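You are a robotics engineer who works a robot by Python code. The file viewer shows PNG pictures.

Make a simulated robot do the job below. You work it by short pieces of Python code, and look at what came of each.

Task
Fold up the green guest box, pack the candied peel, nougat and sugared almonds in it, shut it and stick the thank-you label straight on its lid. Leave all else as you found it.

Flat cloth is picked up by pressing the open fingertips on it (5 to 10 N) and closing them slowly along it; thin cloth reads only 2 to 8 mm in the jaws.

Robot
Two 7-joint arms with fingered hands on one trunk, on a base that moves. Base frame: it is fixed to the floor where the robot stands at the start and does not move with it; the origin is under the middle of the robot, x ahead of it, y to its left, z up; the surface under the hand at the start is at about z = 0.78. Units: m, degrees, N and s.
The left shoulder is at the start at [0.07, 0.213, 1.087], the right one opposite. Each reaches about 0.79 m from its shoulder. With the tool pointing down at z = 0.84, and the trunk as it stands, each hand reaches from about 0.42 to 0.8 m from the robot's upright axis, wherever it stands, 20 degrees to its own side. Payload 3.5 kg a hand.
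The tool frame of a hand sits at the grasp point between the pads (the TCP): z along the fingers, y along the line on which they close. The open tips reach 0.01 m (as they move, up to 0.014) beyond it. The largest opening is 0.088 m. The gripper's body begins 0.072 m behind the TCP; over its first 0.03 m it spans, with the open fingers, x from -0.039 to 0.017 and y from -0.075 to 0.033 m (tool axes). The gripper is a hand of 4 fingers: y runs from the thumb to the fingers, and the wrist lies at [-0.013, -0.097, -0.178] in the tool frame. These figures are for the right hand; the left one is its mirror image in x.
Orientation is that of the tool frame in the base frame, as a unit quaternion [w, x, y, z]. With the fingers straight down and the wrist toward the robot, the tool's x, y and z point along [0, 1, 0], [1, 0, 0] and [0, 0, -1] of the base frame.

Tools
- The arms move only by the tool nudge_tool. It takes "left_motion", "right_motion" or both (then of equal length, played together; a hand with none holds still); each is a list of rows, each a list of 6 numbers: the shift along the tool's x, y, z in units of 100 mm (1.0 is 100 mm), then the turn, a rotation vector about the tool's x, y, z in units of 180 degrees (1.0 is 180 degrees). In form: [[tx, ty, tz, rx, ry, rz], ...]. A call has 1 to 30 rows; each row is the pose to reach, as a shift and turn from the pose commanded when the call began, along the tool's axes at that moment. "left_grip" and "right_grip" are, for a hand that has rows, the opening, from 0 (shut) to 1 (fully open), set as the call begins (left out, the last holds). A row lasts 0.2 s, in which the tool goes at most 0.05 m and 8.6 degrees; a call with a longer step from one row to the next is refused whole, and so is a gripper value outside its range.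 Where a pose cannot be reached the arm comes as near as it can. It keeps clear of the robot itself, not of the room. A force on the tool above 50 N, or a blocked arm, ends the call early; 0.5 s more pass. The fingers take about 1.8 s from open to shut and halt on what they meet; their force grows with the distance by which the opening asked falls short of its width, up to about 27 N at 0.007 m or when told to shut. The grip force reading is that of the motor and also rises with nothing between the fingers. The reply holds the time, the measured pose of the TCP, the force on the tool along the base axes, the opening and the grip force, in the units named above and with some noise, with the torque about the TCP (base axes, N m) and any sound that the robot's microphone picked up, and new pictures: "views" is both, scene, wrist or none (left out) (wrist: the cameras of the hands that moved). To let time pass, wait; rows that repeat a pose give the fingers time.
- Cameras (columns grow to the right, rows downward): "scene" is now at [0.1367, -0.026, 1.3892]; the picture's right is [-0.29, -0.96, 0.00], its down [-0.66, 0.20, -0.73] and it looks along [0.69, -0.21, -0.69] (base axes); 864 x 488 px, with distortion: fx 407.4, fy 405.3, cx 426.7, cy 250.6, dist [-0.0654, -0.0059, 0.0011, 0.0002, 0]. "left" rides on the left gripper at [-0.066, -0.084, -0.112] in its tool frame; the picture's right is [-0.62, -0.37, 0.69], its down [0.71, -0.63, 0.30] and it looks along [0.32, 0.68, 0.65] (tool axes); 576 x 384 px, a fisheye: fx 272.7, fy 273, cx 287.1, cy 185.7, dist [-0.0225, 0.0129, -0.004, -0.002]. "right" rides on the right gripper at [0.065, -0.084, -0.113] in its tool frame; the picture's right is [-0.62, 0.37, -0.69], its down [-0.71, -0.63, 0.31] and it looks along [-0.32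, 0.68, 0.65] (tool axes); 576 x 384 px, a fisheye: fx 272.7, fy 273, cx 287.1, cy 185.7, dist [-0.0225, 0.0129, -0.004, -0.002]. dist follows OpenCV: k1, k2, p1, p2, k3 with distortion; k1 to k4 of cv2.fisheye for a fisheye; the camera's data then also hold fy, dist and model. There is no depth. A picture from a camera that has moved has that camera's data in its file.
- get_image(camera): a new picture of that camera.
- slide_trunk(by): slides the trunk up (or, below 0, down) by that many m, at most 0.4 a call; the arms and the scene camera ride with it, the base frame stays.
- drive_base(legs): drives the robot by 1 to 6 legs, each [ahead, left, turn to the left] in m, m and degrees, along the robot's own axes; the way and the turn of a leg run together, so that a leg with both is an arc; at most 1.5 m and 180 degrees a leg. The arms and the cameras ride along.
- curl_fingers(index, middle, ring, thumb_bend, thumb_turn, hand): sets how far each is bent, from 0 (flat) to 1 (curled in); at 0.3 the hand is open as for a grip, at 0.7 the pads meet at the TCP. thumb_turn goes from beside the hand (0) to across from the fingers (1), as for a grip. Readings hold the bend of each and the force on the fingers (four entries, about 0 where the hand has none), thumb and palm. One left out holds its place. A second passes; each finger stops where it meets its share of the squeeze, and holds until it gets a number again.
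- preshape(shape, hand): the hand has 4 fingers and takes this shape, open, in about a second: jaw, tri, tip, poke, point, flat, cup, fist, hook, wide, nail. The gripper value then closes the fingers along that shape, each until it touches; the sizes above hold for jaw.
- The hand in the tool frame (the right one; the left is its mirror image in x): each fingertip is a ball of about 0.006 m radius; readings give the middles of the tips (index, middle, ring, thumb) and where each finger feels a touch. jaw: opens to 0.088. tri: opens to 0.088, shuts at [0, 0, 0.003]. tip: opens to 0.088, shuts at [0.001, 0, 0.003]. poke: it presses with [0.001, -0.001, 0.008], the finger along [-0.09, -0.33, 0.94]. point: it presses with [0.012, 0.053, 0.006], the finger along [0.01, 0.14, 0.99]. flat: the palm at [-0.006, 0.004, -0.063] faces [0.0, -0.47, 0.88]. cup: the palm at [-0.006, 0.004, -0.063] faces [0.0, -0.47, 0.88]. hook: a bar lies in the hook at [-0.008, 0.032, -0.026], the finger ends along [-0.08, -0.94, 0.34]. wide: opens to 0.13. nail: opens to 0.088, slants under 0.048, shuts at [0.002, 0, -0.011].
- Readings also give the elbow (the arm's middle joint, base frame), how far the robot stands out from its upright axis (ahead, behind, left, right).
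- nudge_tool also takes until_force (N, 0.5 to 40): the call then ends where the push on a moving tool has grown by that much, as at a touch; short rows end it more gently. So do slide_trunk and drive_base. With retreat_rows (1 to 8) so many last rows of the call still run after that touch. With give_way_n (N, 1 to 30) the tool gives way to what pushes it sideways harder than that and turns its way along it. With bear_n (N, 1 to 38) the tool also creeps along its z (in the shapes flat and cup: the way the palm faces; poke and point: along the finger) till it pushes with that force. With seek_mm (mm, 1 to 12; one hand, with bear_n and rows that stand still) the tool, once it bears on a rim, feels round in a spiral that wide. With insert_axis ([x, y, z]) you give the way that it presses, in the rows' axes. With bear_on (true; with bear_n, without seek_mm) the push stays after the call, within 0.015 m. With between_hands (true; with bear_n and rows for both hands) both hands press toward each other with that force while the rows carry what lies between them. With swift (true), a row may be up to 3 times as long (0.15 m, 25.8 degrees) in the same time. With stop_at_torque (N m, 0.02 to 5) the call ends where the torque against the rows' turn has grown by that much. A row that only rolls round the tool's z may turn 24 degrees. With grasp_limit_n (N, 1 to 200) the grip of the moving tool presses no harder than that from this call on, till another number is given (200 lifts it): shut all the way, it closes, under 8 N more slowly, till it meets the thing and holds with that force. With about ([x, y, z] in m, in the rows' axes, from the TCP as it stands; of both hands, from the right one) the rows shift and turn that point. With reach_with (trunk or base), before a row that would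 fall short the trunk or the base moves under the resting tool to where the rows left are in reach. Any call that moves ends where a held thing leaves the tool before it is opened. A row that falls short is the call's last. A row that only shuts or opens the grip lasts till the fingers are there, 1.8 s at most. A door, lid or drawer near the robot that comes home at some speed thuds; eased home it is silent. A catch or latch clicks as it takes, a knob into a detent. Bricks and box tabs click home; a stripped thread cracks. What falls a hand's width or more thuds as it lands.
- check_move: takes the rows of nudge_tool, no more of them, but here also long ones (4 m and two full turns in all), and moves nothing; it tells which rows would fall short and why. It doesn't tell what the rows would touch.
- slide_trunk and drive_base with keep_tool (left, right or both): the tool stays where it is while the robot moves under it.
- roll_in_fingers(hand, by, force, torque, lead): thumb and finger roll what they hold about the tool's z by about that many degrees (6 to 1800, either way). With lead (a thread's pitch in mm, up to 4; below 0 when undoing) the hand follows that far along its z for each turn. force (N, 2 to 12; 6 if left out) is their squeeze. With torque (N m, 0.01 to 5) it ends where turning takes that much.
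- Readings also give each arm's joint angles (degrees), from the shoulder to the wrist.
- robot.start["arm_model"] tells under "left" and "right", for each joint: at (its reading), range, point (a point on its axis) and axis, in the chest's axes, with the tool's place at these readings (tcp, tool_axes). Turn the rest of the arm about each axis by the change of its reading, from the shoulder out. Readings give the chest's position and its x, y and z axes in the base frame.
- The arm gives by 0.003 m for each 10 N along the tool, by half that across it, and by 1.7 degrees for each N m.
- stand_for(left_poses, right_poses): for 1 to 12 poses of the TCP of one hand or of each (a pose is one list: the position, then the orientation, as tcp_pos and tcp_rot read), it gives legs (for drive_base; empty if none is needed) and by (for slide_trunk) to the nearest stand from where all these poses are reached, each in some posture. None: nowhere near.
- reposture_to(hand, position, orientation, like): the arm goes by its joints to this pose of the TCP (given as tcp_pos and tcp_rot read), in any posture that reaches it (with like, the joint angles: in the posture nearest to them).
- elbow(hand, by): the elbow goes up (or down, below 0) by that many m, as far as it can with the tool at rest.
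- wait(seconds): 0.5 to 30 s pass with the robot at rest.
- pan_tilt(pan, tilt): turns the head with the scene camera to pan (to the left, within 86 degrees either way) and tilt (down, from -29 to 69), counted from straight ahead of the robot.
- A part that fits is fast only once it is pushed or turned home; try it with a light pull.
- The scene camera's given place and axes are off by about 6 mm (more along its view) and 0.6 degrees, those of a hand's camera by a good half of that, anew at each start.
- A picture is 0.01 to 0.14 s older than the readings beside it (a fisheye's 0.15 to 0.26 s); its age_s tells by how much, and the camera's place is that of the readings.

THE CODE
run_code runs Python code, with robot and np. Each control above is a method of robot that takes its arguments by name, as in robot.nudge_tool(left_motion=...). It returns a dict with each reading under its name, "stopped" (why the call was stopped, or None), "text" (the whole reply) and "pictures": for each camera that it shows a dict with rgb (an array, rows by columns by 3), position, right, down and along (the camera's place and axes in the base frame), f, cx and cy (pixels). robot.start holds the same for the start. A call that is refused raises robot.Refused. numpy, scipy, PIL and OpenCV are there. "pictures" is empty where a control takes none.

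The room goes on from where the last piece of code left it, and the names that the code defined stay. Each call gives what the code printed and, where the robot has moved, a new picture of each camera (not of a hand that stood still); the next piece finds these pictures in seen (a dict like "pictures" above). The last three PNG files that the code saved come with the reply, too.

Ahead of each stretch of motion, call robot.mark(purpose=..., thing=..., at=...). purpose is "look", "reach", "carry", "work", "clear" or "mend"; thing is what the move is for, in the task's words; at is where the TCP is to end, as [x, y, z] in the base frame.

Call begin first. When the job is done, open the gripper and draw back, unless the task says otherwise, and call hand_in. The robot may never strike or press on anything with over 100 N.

Request:
begin()

```text
The code runs in /workdir/runs/start0.
time_s: 0.0
left_tcp_pos: [0.5543, 0.0968, 1.0791]
left_tcp_rot: [-0.001, 0.707, 0.707, 0.0]
left_ft_force: [0.4, 0.4, 0.4]
left_ft_torque: [0.03, -0.01, 0.01]
left_grip_width: 0.0874
left_gripper_force: 0.1
left_shape: jaw
left_bend: [0.3, 0.3, 0.3, 0.3, 0.97]
left_finger forces: [0.1, 0.0, 0.0, 0.0, 0.0, 0.1]
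left_fingertips: [[-0.005, 0.0489, 0.0013], [0.0093, 0.0498, 0.0033], [0.0236, 0.0499, 0.0001], [-0.0002, -0.0499, 0.0014]]
left_joint angles: [159.2, 2.2, 26.5, 96.4, 26.2, -26.5, 0.8]
left_elbow: [0.2039, 0.21, 1.3544]
right_tcp_pos: [0.4514, -0.3198, 1.0462]
right_tcp_rot: [0.0, 0.707, 0.707, 0.0]
right_ft_force: [-0.4, -0.9, -0.3]
right_ft_torque: [0.0, 0.01, 0.02]
right_grip_width: 0.0875
right_gripper_force: 0.1
right_shape: jaw
right_bend: [0.3, 0.3, 0.3, 0.3, 0.97]
right_finger forces: [0.0, 0.0, 0.1, 0.0, 0.0, 0.1]
right_fingertips: [[0.0052, 0.0488, 0.002], [-0.0091, 0.0499, 0.003], [-0.023, 0.0498, 0.0002], [-0.0002, -0.0495, 0.0009]]
right_joint angles: [169.9, -6.1, -35.9, 121.4, -30.7, -16.8, -12.9]
right_elbow: [0.1449, -0.1984, 1.3765]
trunk travel left (down, up): [-0.65, 0.19]
robot x, y, heading: [-0.0009, 0.0, -0.1]
stands out: [0.617, 0.265, 0.275, 0.375]
chest position: [0.0027, -0.0005, 1.0869]
chest axes: [[1.0, 0.0, -0.0026], [0.0, 1.0, 0.0005], [0.0026, -0.0005, 1.0]]
head pan, tilt: [-16.9, 43.2]
at 0 s; pictures: scene, right, left
```

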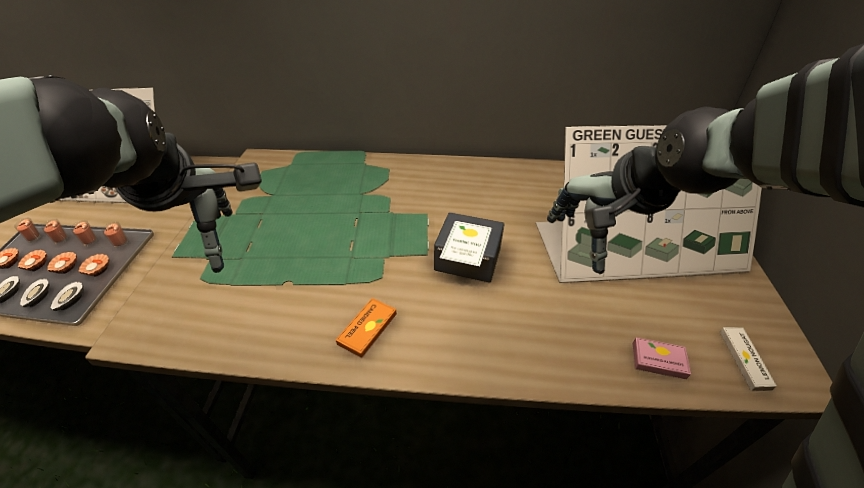

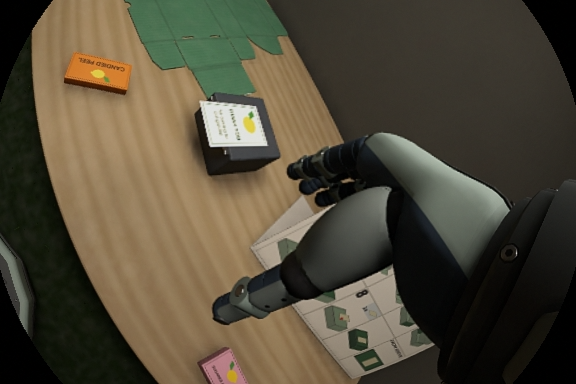

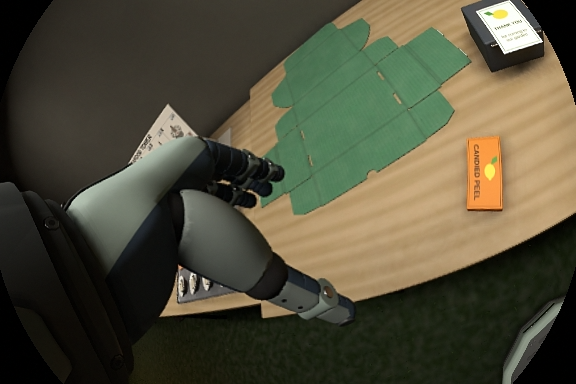

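```python
from PIL import Image
import cv2, json, os
print(robot.start.keys())
print({k:(v if k!='rgb' else v.shape) for k,v in robot.start['pictures']['scene'].items()})
print({k:(v if k!='rgb' else v.shape) for k,v in robot.start['pictures']['left'].items()})
print(robot.start['arm_model'])
def crop(pic,x0,y0,x1,y1,s,name):
    im=pic['rgb'] if isinstance(pic,dict) else pic
    c=im[y0:y1,x0:x1]
    c=cv2.resize(c,None,fx=s,fy=s,interpolation=cv2.INTER_CUBIC)
    Image.fromarray(c).save(name)
P0=robot.start['pictures']
crop(P0['scene'],160,130,520,370,4,'a.png')
crop(P0['scene'],530,110,800,400,4,'b.png')
crop(P0['right'],230,180,460,384,5,'c.png')
print(os.getcwd())
```

```text
dict_keys(['stopped', 'text', 'time_s', 'left_tcp_pos', 'left_tcp_rot', 'left_ft_force', 'left_ft_torque', 'left_grip_width', 'left_gripper_force', 'left_shape', 'left_bend', 'left_finger forces', 'left_fingertips', 'left_joint angles', 'left_elbow', 'right_tcp_pos', 'right_tcp_rot', 'right_ft_force', 'right_ft_torque', 'right_grip_width', 'right_gripper_force', 'right_shape', 'right_bend', 'right_finger forces', 'right_fingertips', 'right_joint angles', 'right_elbow', 'trunk travel left (down, up)', 'robot x, y, heading', 'stands out', 'chest position', 'chest axes', 'head pan, tilt', 'pictures', 'arm_model'])
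{'position': array([ 0.1367, -0.026 ,  1.3892]), 'right': array([-2.915e-01, -9.566e-01,  3.000e-04]), 'down': array([-0.6572,  0.2001, -0.7267]), 'along': array([ 0.695, -0.212, -0.687]), 'f': 407.4, 'cx': 426.7, 'cy': 250.6, 'fy': 405.3, 'dist': array([-0.0654, -0.0059,  0.0011,  0.0002,  0.    ]), 'model': 'radial', 'age_s': 0.044, 'rgb': (488, 864, 3)}
{'position': array([0.4695, 0.034 , 1.191 ]), 'right': array([-0.3691, -0.6197, -0.6926]), 'down': array([-0.6303,  0.7145, -0.3035]), 'along': array([ 0.6829,  0.3245, -0.6544]), 'f': 272.7, 'cx': 287.1, 'cy': 185.7, 'fy': 273.0, 'dist': array([-0.0225,  0.0129, -0.004 , -0.002 ]), 'model': 'fisheye', 'age_s': 0.246, 'rgb': (384, 576, 3)}
{'left': {'at': [159.23, 2.15, 26.5, 96.36, 26.24, -26.45, 0.77], 'range': [[-66.0, 170.0], [-23.0, 147.0], [-147.0, 147.0], [2.0, 144.0], [-84.0, 84.0], [-115.0, 115.0], [-172.0, 172.0]], 'point': [[0.0672, 0.146, 0.0003], [0.0672, 0.2134, 0.0002], [0.0984, 0.2168, 0.083], [0.1955, 0.2118, 0.2676], [0.3854, 0.1123, 0.2046], [0.4502, 0.1118, 0.1726], [0.4835, 0.1118, 0.1288]], 'axis': [[0.0, -1.0, 0.0005], [-0.9359, 0.0002, 0.3522], [-0.3519, -0.0381, -0.9353], [0.4058, 0.8942, -0.1891], [0.4432, -0.0116, 0.8963], [-0.0106, -0.9999, -0.0077], [-0.6051, 0.0003, 0.7961]], 'slides': [False, False, False, False, False, False, False], 'tcp': [0.5478, 0.0992, -0.0049], 'tool_axes': [[-0.0001, 1.0, -0.0005], [1.0, 0.0001, 0.0041], [0.0041, -0.0005, -1.0]]}, 'right': {'at': [169.91, -6.07, -35.94, 121.42, -30.7, -16.82, -12.92], 'range': [[-66.0, 170.0], [-23.0, 147.0], [-147.0, 147.0], [2.0, 144.0], [-84.0, 84.0], [-115.0, 115.0], [-172.0, 172.0]], 'point': [[0.0672, -0.1448, 0.0004], [0.0672, -0.2123, 0.0004], [0.0824, -0.2029, 0.0871], [0.1413, -0.1978, 0.2872], [0.2907, -0.3267, 0.1822],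 [0.3488, -0.3314, 0.1394], [0.3821, -0.3314, 0.0957]], 'axis': [[0.0, -1.0, 0.0005], [0.985, -0.0001, -0.1727], [0.1717, 0.1063, 0.9794], [0.5634, 0.805, -0.1861], [-0.5678, 0.2136, -0.795], [-0.178, -0.9748, -0.1348], [0.605, -0.0004, -0.7962]], 'slides': [False, False, False, False, False, False, False], 'tcp': [0.4464, -0.3189, -0.038], 'tool_axes': [[-0.0001, 1.0, -0.0005], [1.0, 0.0001, 0.004], [0.004, -0.0005, -1.0]]}}
/workdir/runs/start0
at 0 s; pictures: a.png, b.png, c.png
```

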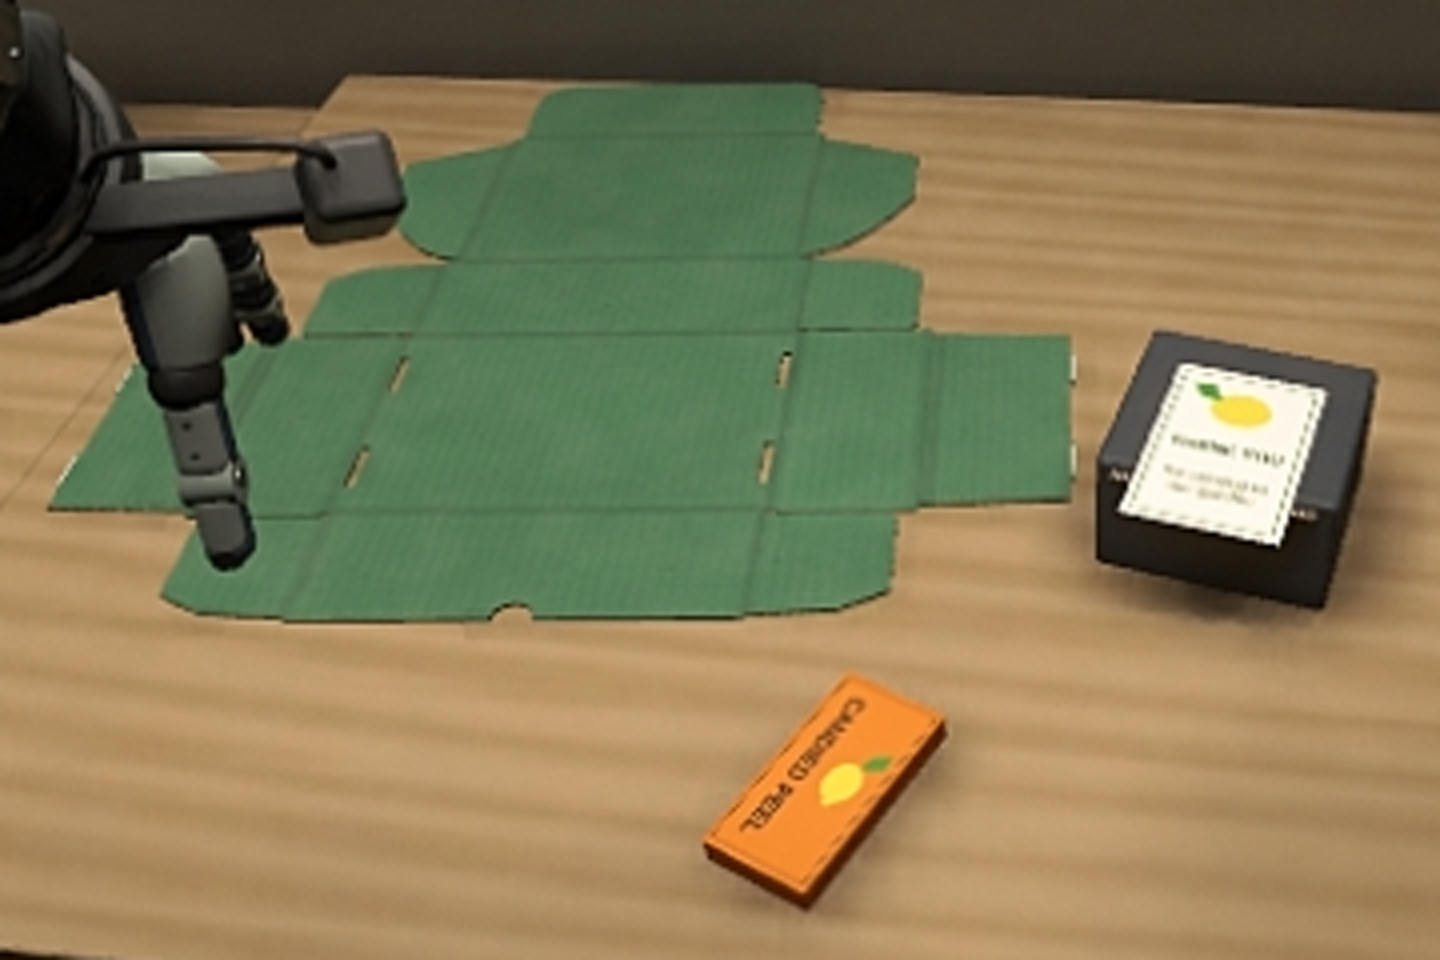

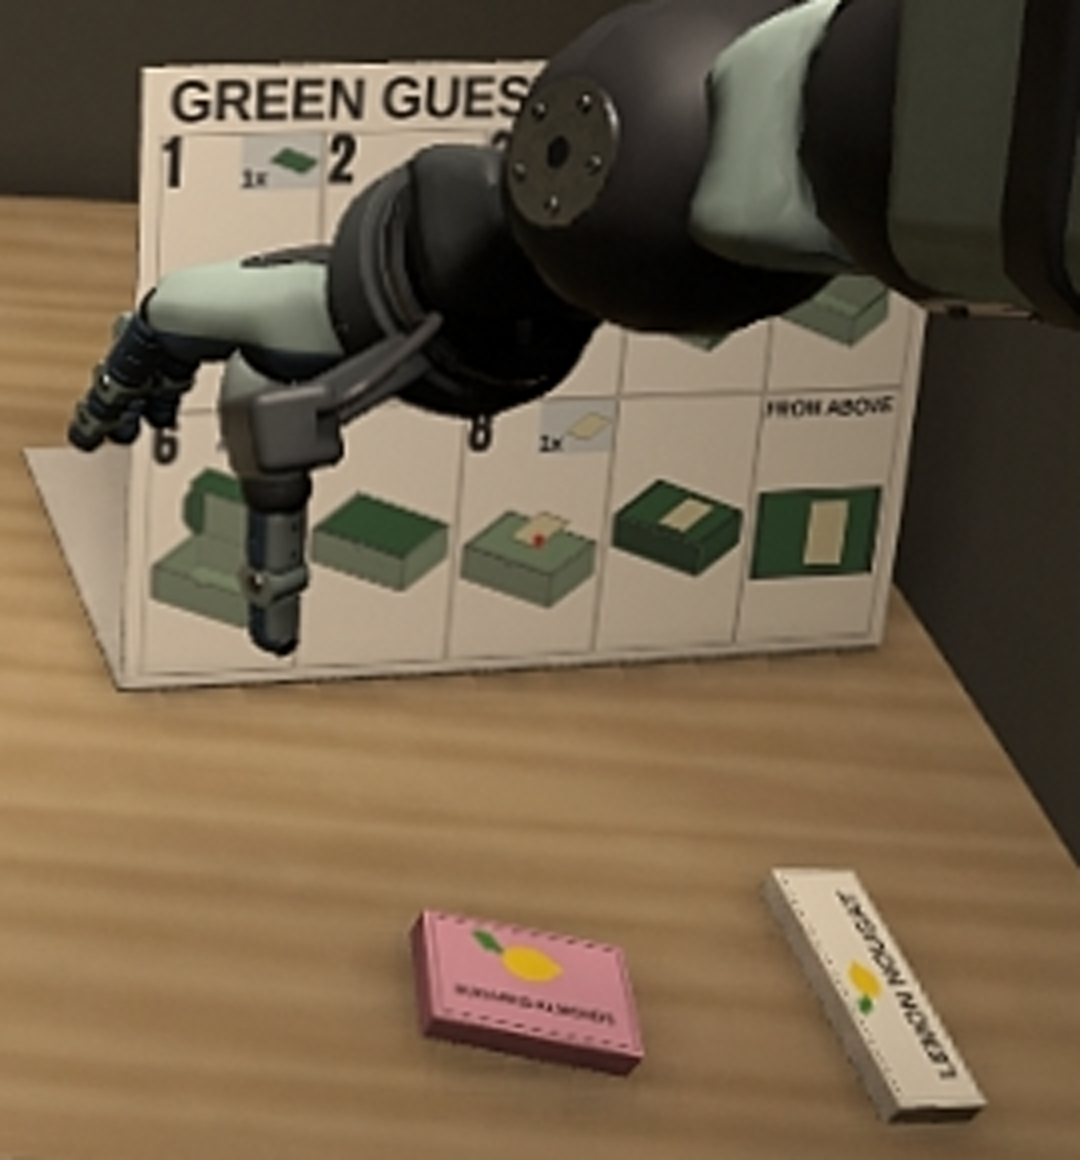

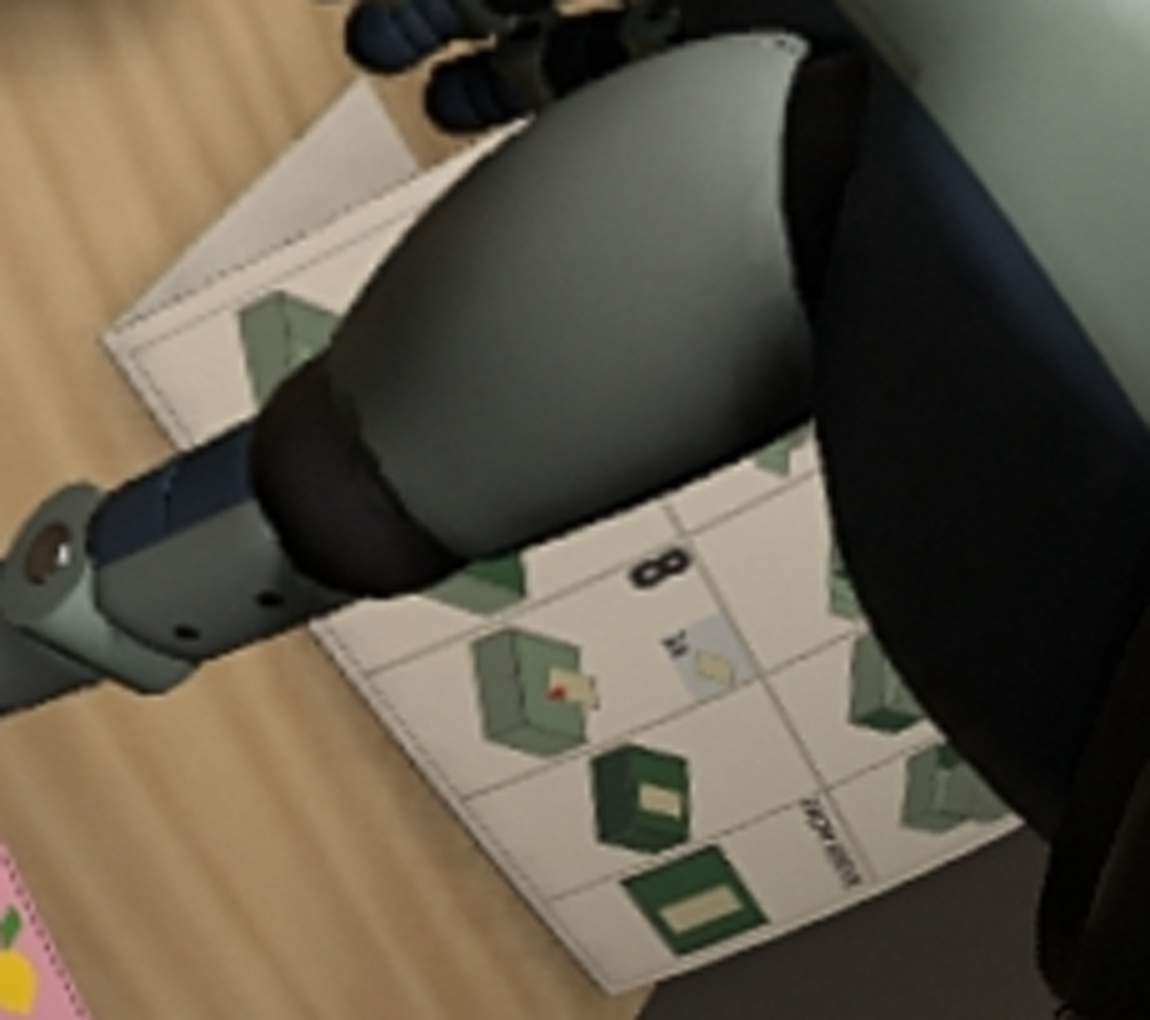

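```python
from scipy.spatial.transform import Rotation as Rot, Slerp
np.set_printoptions(precision=4,suppress=True,linewidth=160)
def camR(p):
    R=np.stack([p['right'],p['down'],p['along']],1)
    U,S,Vt=np.linalg.svd(R); return U@Vt
def proj(p,X):
    X=np.atleast_2d(np.asarray(X,float))
    c=(X-p['position'])@camR(p)
    if p['model']=='fisheye':
        r=np.hypot(c[:,0],c[:,1]); th=np.arctan2(r,c[:,2]); k=p['dist']
        thc=np.minimum(th,1.5)
        td=th*(1+k[0]*thc**2+k[1]*thc**4+k[2]*thc**6+k[3]*thc**8)
        s=td/np.maximum(r,1e-9)
        x=c[:,0]*s;y=c[:,1]*s
    else:
        z=np.maximum(c[:,2],1e-3)
        a=c[:,0]/z;b=c[:,1]/z;r2=a*a+b*b;k1,k2,p1,p2,k3=p['dist']
        r2c=np.minimum(r2,2.5)
        rad=1+k1*r2c+k2*r2c**2+k3*r2c**3
        x=a*rad+2*p1*a*b+p2*(r2+2*a*a);y=b*rad+p1*(r2+2*b*b)+2*p2*a*b
    return np.stack([p['f']*x+p['cx'],p['fy']*y+p['cy']],1)
def ray(p,uv):
    uv=np.asarray(uv,float).reshape(-1,1,2)
    K=np.array([[p['f'],0,p['cx']],[0,p['fy'],p['cy']],[0,0,1]])
    if p['model']=='fisheye':
        n=cv2.fisheye.undistortPoints(uv,K,np.array(p['dist'],float)).reshape(-1,2)
    else:
        n=cv2.undistortPoints(uv,K,np.array(p['dist'],float)).reshape(-1,2)
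    d=np.c_[n,np.ones(len(n))]@camR(p).T
    return d/np.linalg.norm(d,axis=1,keepdims=True)
def onz(p,uv,z):
    d=ray(p,uv);t=(z-p['position'][2])/d[:,2]
    return p['position']+d*t[:,None]
def tri(obs):
    A=np.zeros((3,3));b=np.zeros(3)
    for p,uv in obs:
        d=ray(p,uv)[0];M=np.eye(3)-np.outer(d,d);A+=M;b+=M@p['position']
    X=np.linalg.solve(A,b)
    return X,[float(np.linalg.norm(proj(p,X)[0]-uv)) for p,uv in obs]
def topview(p,x0,x1,y0,y1,z,res=0.0005,grid=0.05,name=None):
    xs=np.arange(x1,x0,-res);ys=np.arange(y1,y0,-res)
    Y,X=np.meshgrid(ys,xs)
    uv=proj(p,np.c_[X.ravel(),Y.ravel(),np.full(X.size,z)]).astype(np.float32)
    im=cv2.remap(p['rgb'],uv[:,0].reshape(X.shape),uv[:,1].reshape(X.shape),cv2.INTER_CUBIC)
    im=np.ascontiguousarray(im)
    if grid:
        for gx in np.arange(np.ceil(x0/grid)*grid,x1,grid):
            r=int(round((x1-gx)/res));cv2.line(im,(0,r),(12,r),(255,255,0),1);cv2.putText(im,'%.2f'%gx,(14,r+4),0,0.4,(255,255,0),1)
            for gy in np.arange(np.ceil(y0/grid)*grid,y1,grid):
                c=int(round((y1-gy)/res));cv2.drawMarker(im,(c,r),(255,255,0),cv2.MARKER_CROSS,7,1)
        for gy in np.arange(np.ceil(y0/grid)*grid,y1,grid):
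            c=int(round((y1-gy)/res));cv2.putText(im,'%.2f'%gy,(c-14,12),0,0.4,(255,255,0),1)
    if name: Image.fromarray(im).save(name)
    return im
# average several frames to cut the grain
def avg(cam,n=6):
    ps=[robot.get_image(camera=cam)['pictures'][cam] for i in range(n)]
    p=dict(ps[-1]);p['rgb']=np.mean([q['rgb'].astype(float) for q in ps],0).round().astype(np.uint8);return p
S0=avg('scene');L0=avg('left');R0=avg('right')
topview(S0,0.35,1.0,-0.35,0.40,0.78,0.0006,name='a.png')
topview(L0,0.35,1.0,-0.35,0.40,0.78,0.0006,name='b.png')
topview(R0,0.35,1.0,-0.35,0.40,0.78,0.0006,name='c.png')
```

```text
at 0 s; pictures: a.png, b.png, c.png
```

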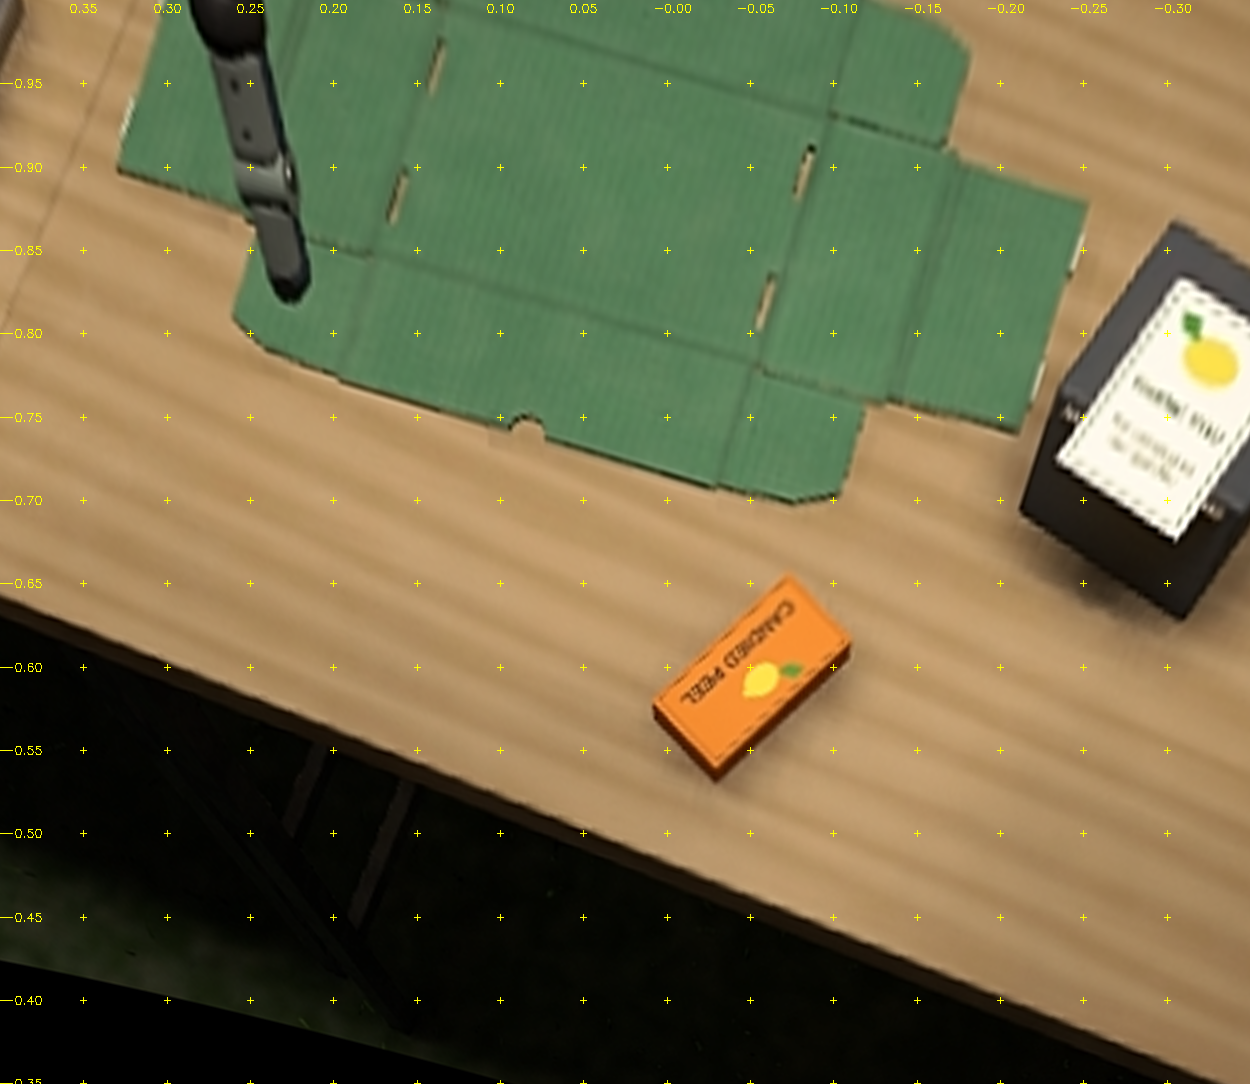

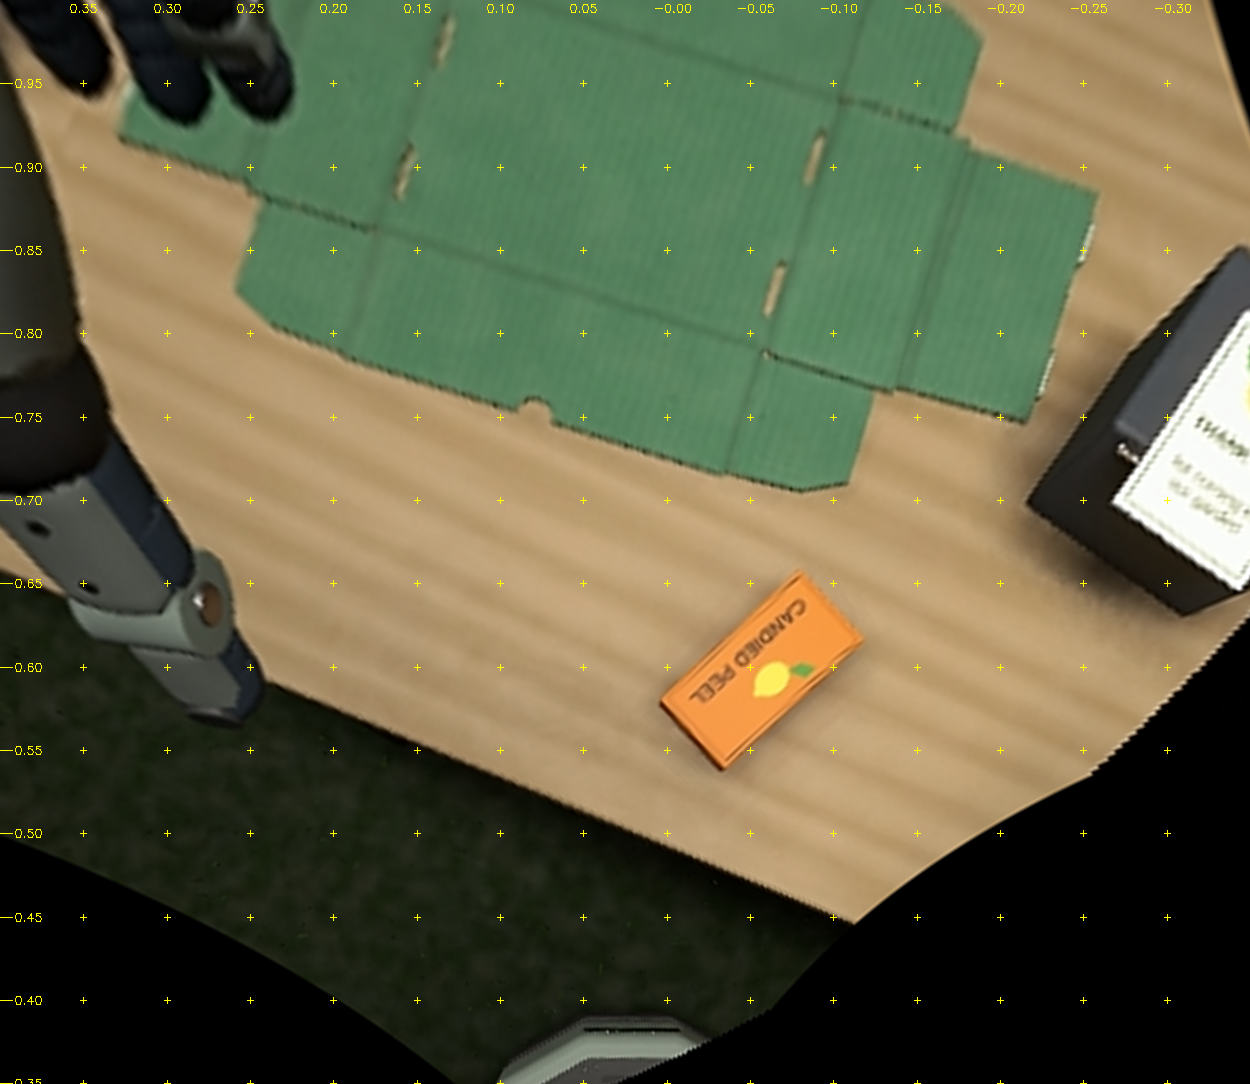

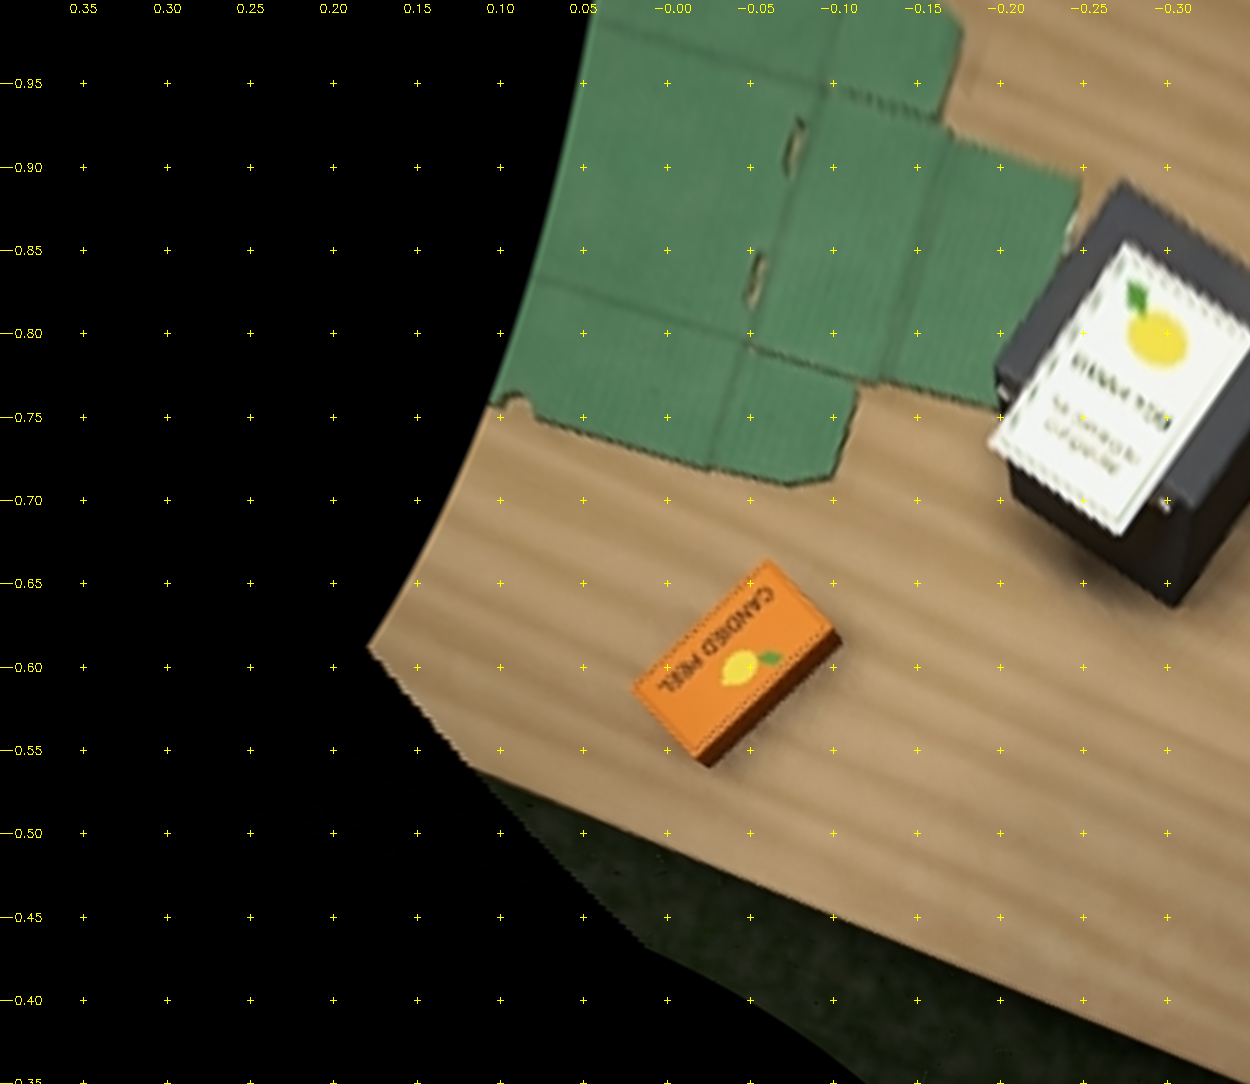

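```python
def Rz(d):
    a=np.radians(d);return np.array([[np.cos(a),-np.sin(a),0],[np.sin(a),np.cos(a),0],[0,0,1]])
def planeview(p,O,ex,ey,x0,x1,y0,y1,res=0.0005,grid=0.05,name=None):
    xs=np.arange(x1,x0,-res);ys=np.arange(y1,y0,-res)
    Y,X=np.meshgrid(ys,xs)
    W=np.asarray(O)+X.ravel()[:,None]*np.asarray(ex)+Y.ravel()[:,None]*np.asarray(ey)
    uv=proj(p,W).astype(np.float32)
    im=np.ascontiguousarray(cv2.remap(p['rgb'],uv[:,0].reshape(X.shape),uv[:,1].reshape(X.shape),cv2.INTER_CUBIC))
    if grid:
        for gx in np.arange(np.ceil(x0/grid)*grid,x1,grid):
            r=int(round((x1-gx)/res));cv2.putText(im,'%.2f'%gx,(2,r+4),0,0.4,(255,255,0),1)
            for gy in np.arange(np.ceil(y0/grid)*grid,y1,grid):
                c=int(round((y1-gy)/res));cv2.drawMarker(im,(c,r),(255,255,0),cv2.MARKER_CROSS,7,1)
        for gy in np.arange(np.ceil(y0/grid)*grid,y1,grid):
            c=int(round((y1-gy)/res));cv2.putText(im,'%.2f'%gy,(c-14,12),0,0.4,(255,255,0),1)
    if name: Image.fromarray(im).save(name)
    return im
O=np.array([0.895,0.038,0.783]);Rb=Rz(-16.5)
planeview(S0,O,Rb[:,0],Rb[:,1],-0.2,0.45,-0.35,0.35,0.0005,name='a.png')
planeview(L0,O,Rb[:,0],Rb[:,1],-0.2,0.45,-0.35,0.35,0.0005,name='b.png')
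topview(S0,0.0,1.5,-1.2,0.9,0.78,0.0015,grid=0.1,name='c.png')
```

```text
at 0 s; pictures: a.png, b.png, c.png
```

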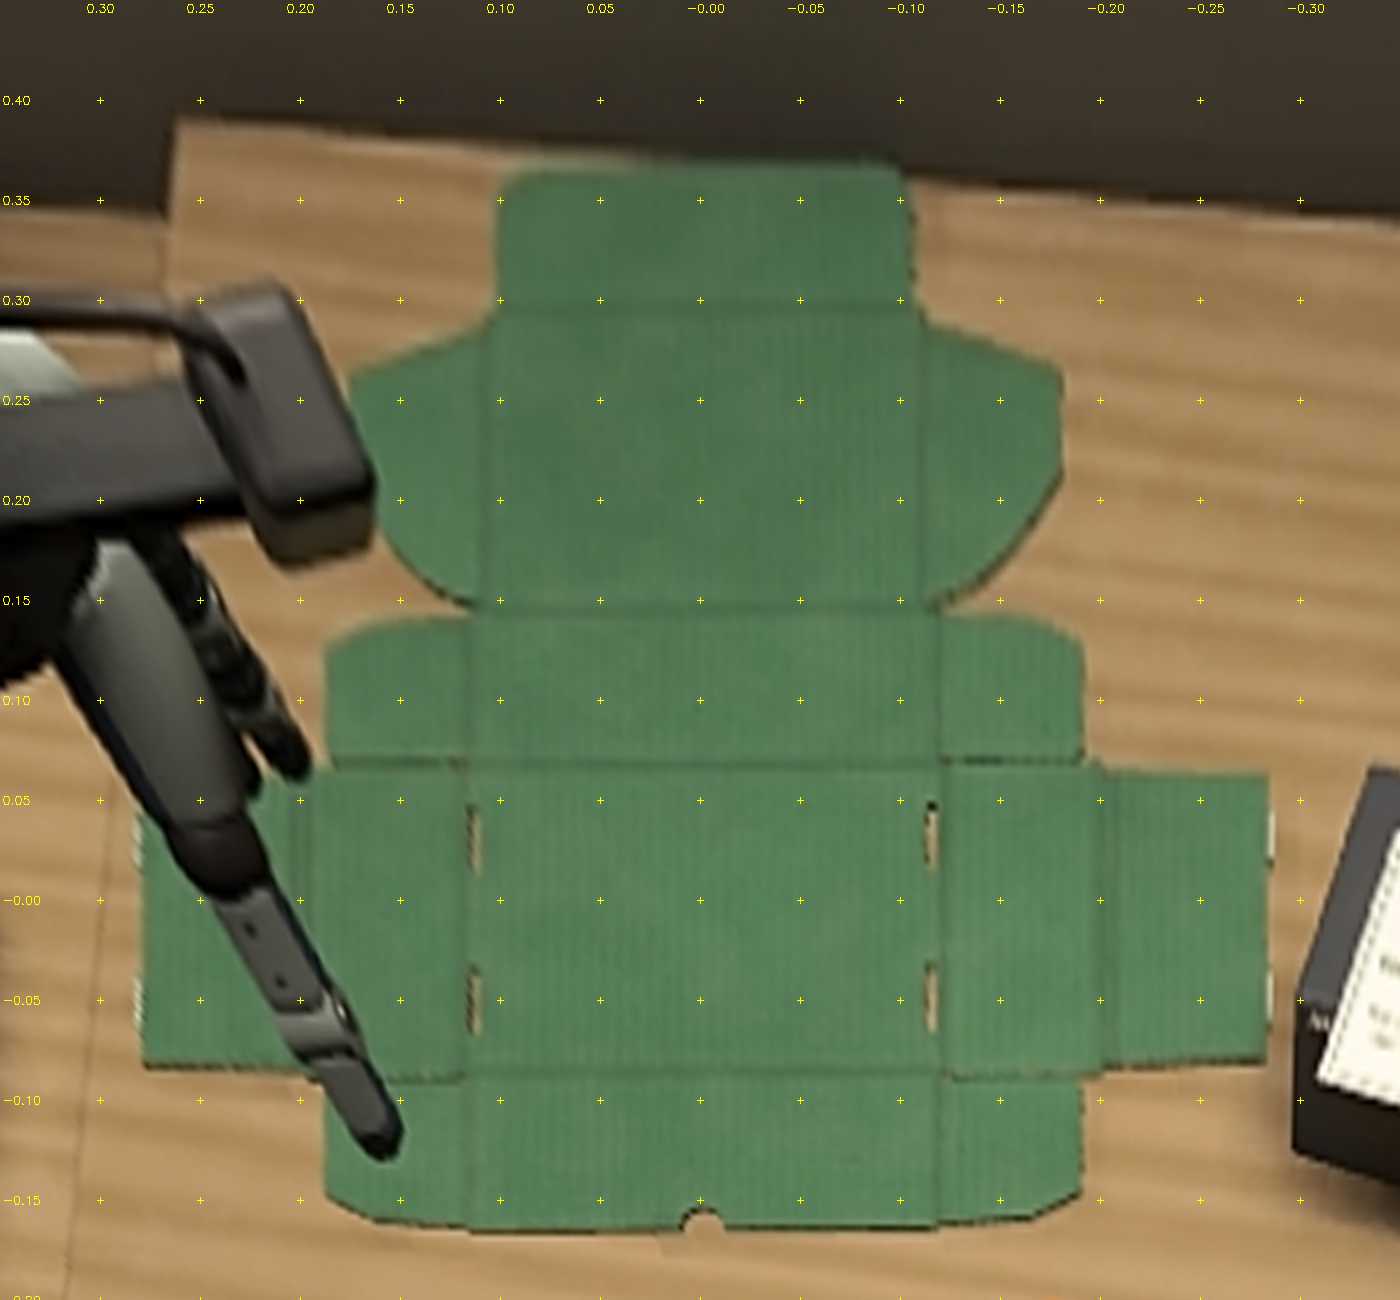

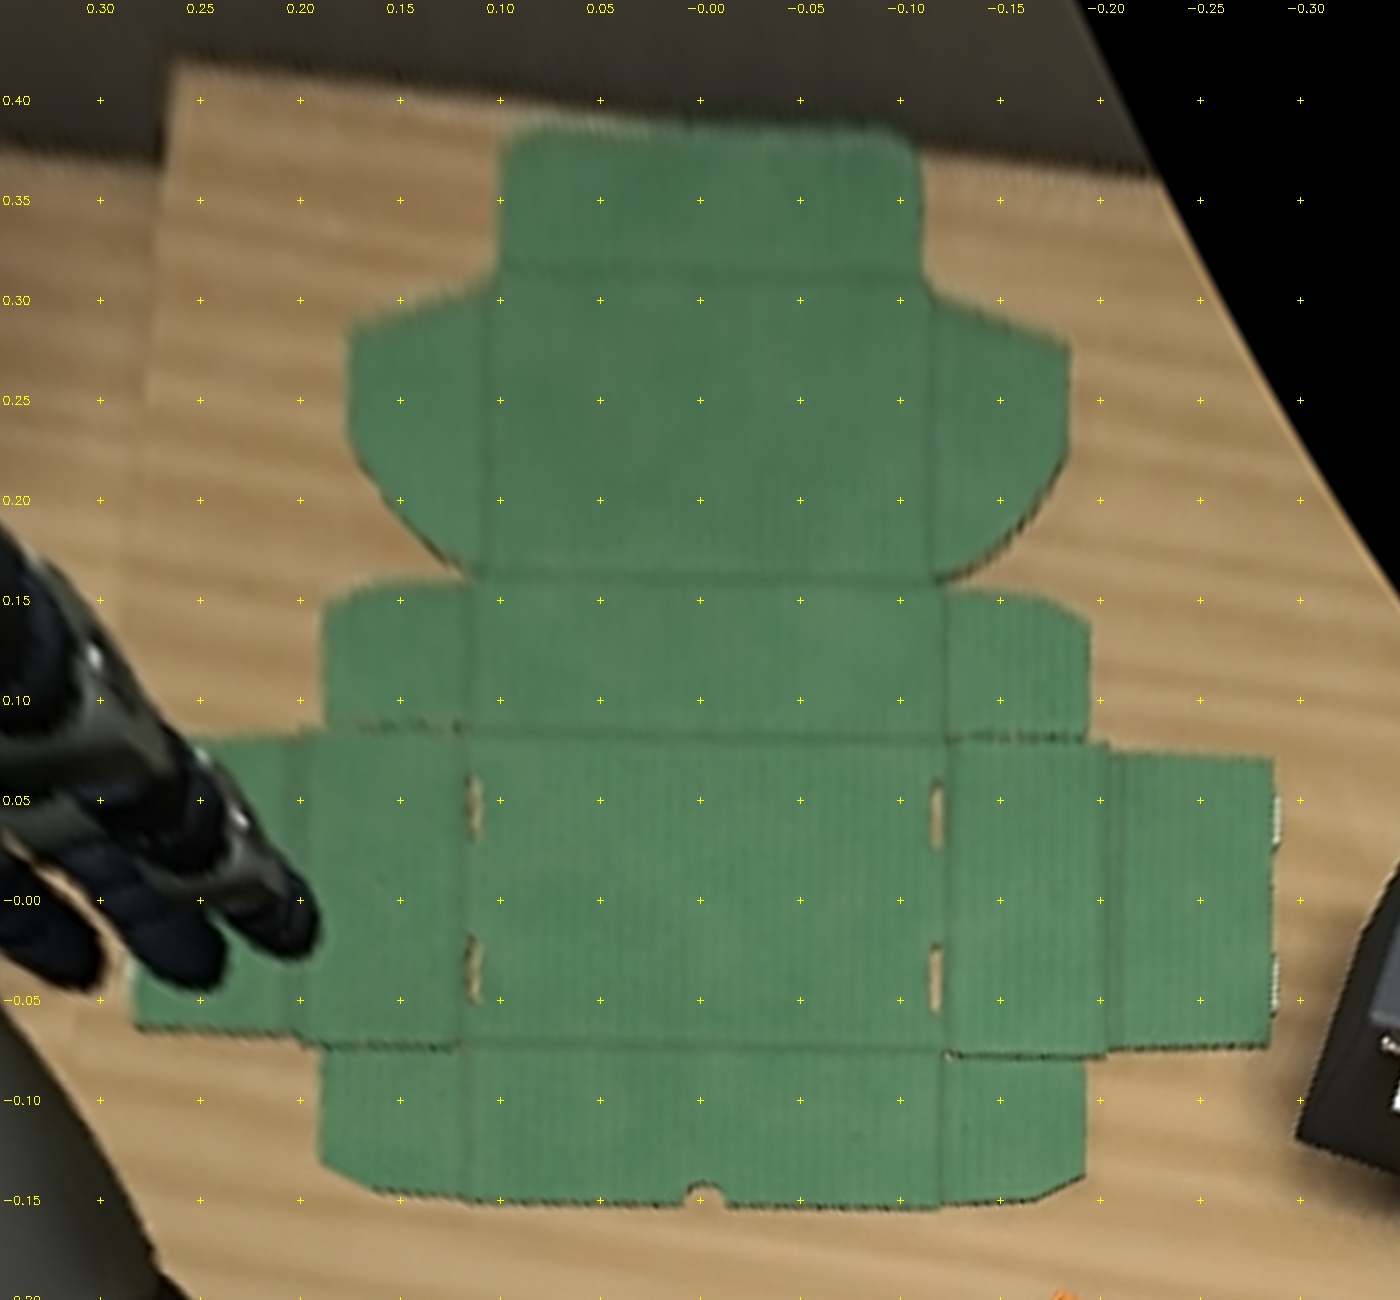

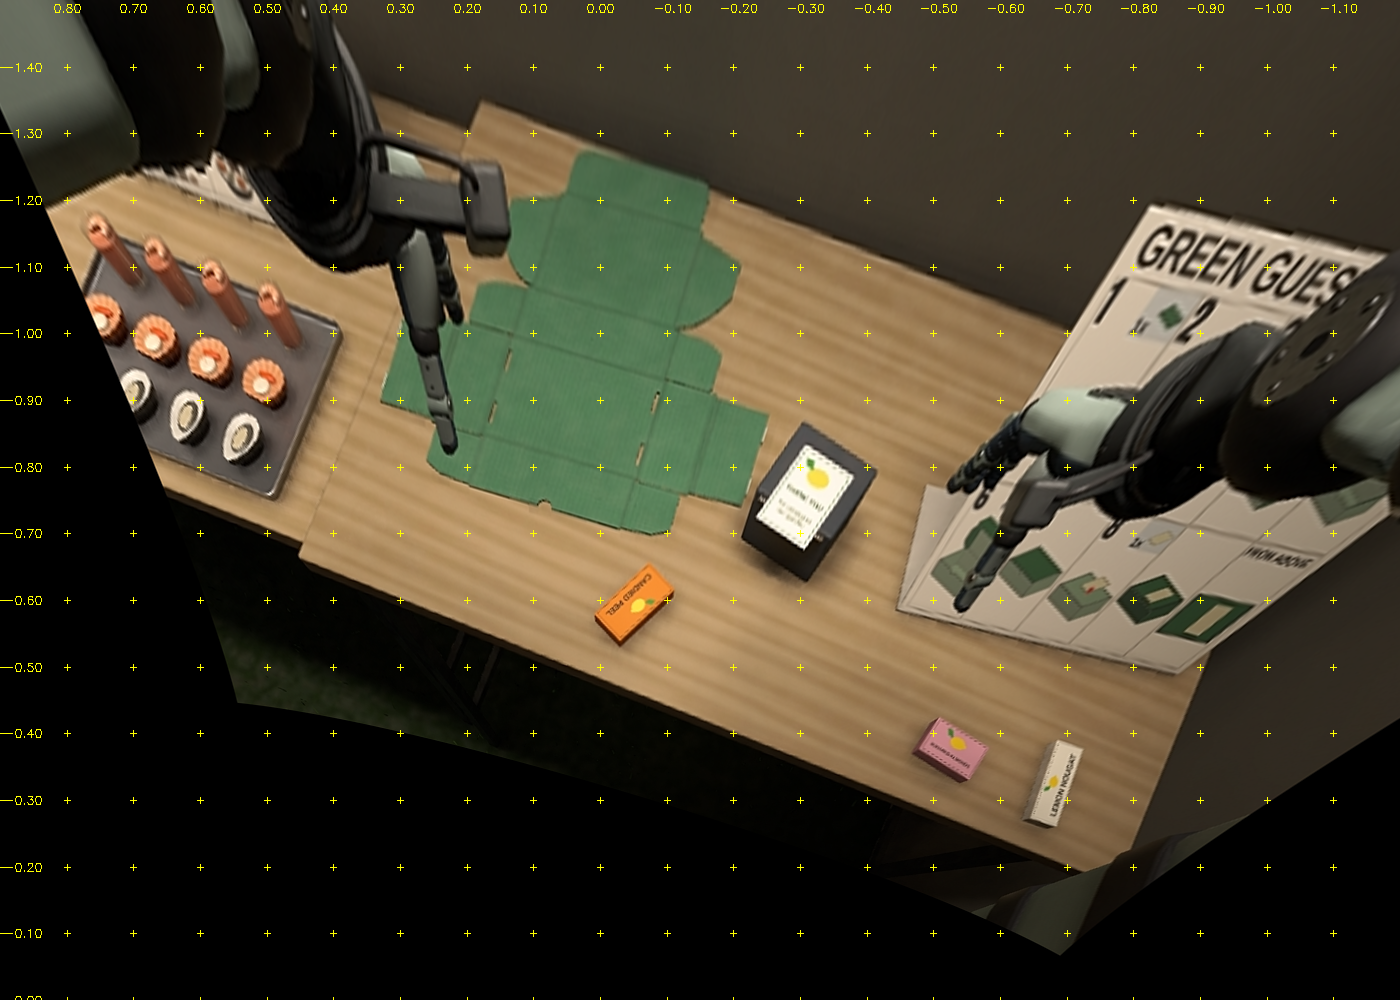

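```python
im=np.clip((S0['rgb'].astype(float)/255)**0.45*255*1.2,0,255).astype(np.uint8)
crop(im,0,300,864,488,1.8,'a.png')
im=np.clip((L0['rgb'].astype(float)/255)**0.45*255*1.2,0,255).astype(np.uint8)
crop(im,0,0,576,384,2.2,'b.png')
crop(L0,250,0,500,230,5.5,'c.png')
def pv2w(px,py,O=O,Rb=Rb,x1=0.45,y1=0.35,res=0.0005): return O+(x1-py*res)*Rb[:,0]+(y1-px*res)*Rb[:,1]
for nm,a,b in [('slotRF',(931,998),(936,979)),('slotRB',(931,836),(937,815)),('slotLF',(474,1002),(474,970)),('slotLB',(474,840),(474,807)),('notch',(703,1208),(705,1183)),('innerR front',(1266,1058),(1269,1044)),('innerR back',(1268,774),(1273,759)),('innerL front',(145,1064),(137,1025)),('wingR',(1062,374),(1070,345))]:
    print(nm,tri([(S0,proj(S0,pv2w(*a))[0]),(L0,proj(L0,pv2w(*b))[0])]))
print(onz(S0,[(235,480),(160,392),(205,416),(232,440),(215,385),(248,390)],0.0))
```

```text
slotRF (array([ 0.8218, -0.0615,  0.7808]), [1.6692815227164748, 1.891262719494201])
slotRB (array([ 0.8914, -0.0834,  0.7885]), [1.6326448119008, 1.80974144599354])
slotLF (array([0.9874, 0.1859, 0.6932]), [1.0618783888199375, 0.944255051888078])
slotLB (array([1.1104, 0.1646, 0.6694]), [1.4974657938727618, 1.311753945101361])
notch (array([0.7804, 0.0825, 0.7508]), [1.739721145494585, 1.8122412037166251])
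innerR front (array([ 0.7446, -0.2136,  0.7803]), [1.1634545577062922, 1.3636594995028508])
innerR back (array([ 0.8756, -0.2529,  0.7853]), [1.0337614600273706, 1.1496933000463212])
innerL front (array([0.9827, 0.3692, 0.717 ]), [1.5250233091345413, 1.2494150918079956])
wingR (array([ 1.0769, -0.2064,  0.799 ]), [1.3048092174730286, 1.329878421987696])
[[0.6989 0.4405 0.    ]
 [1.0942 0.7241 0.    ]
 [0.9507 0.5484 0.    ]
 [0.8359 0.4515 0.    ]
 [1.069  0.5193 0.    ]
 [1.014  0.3971 0.    ]]
at 0 s; pictures: a.png, b.png, c.png
```

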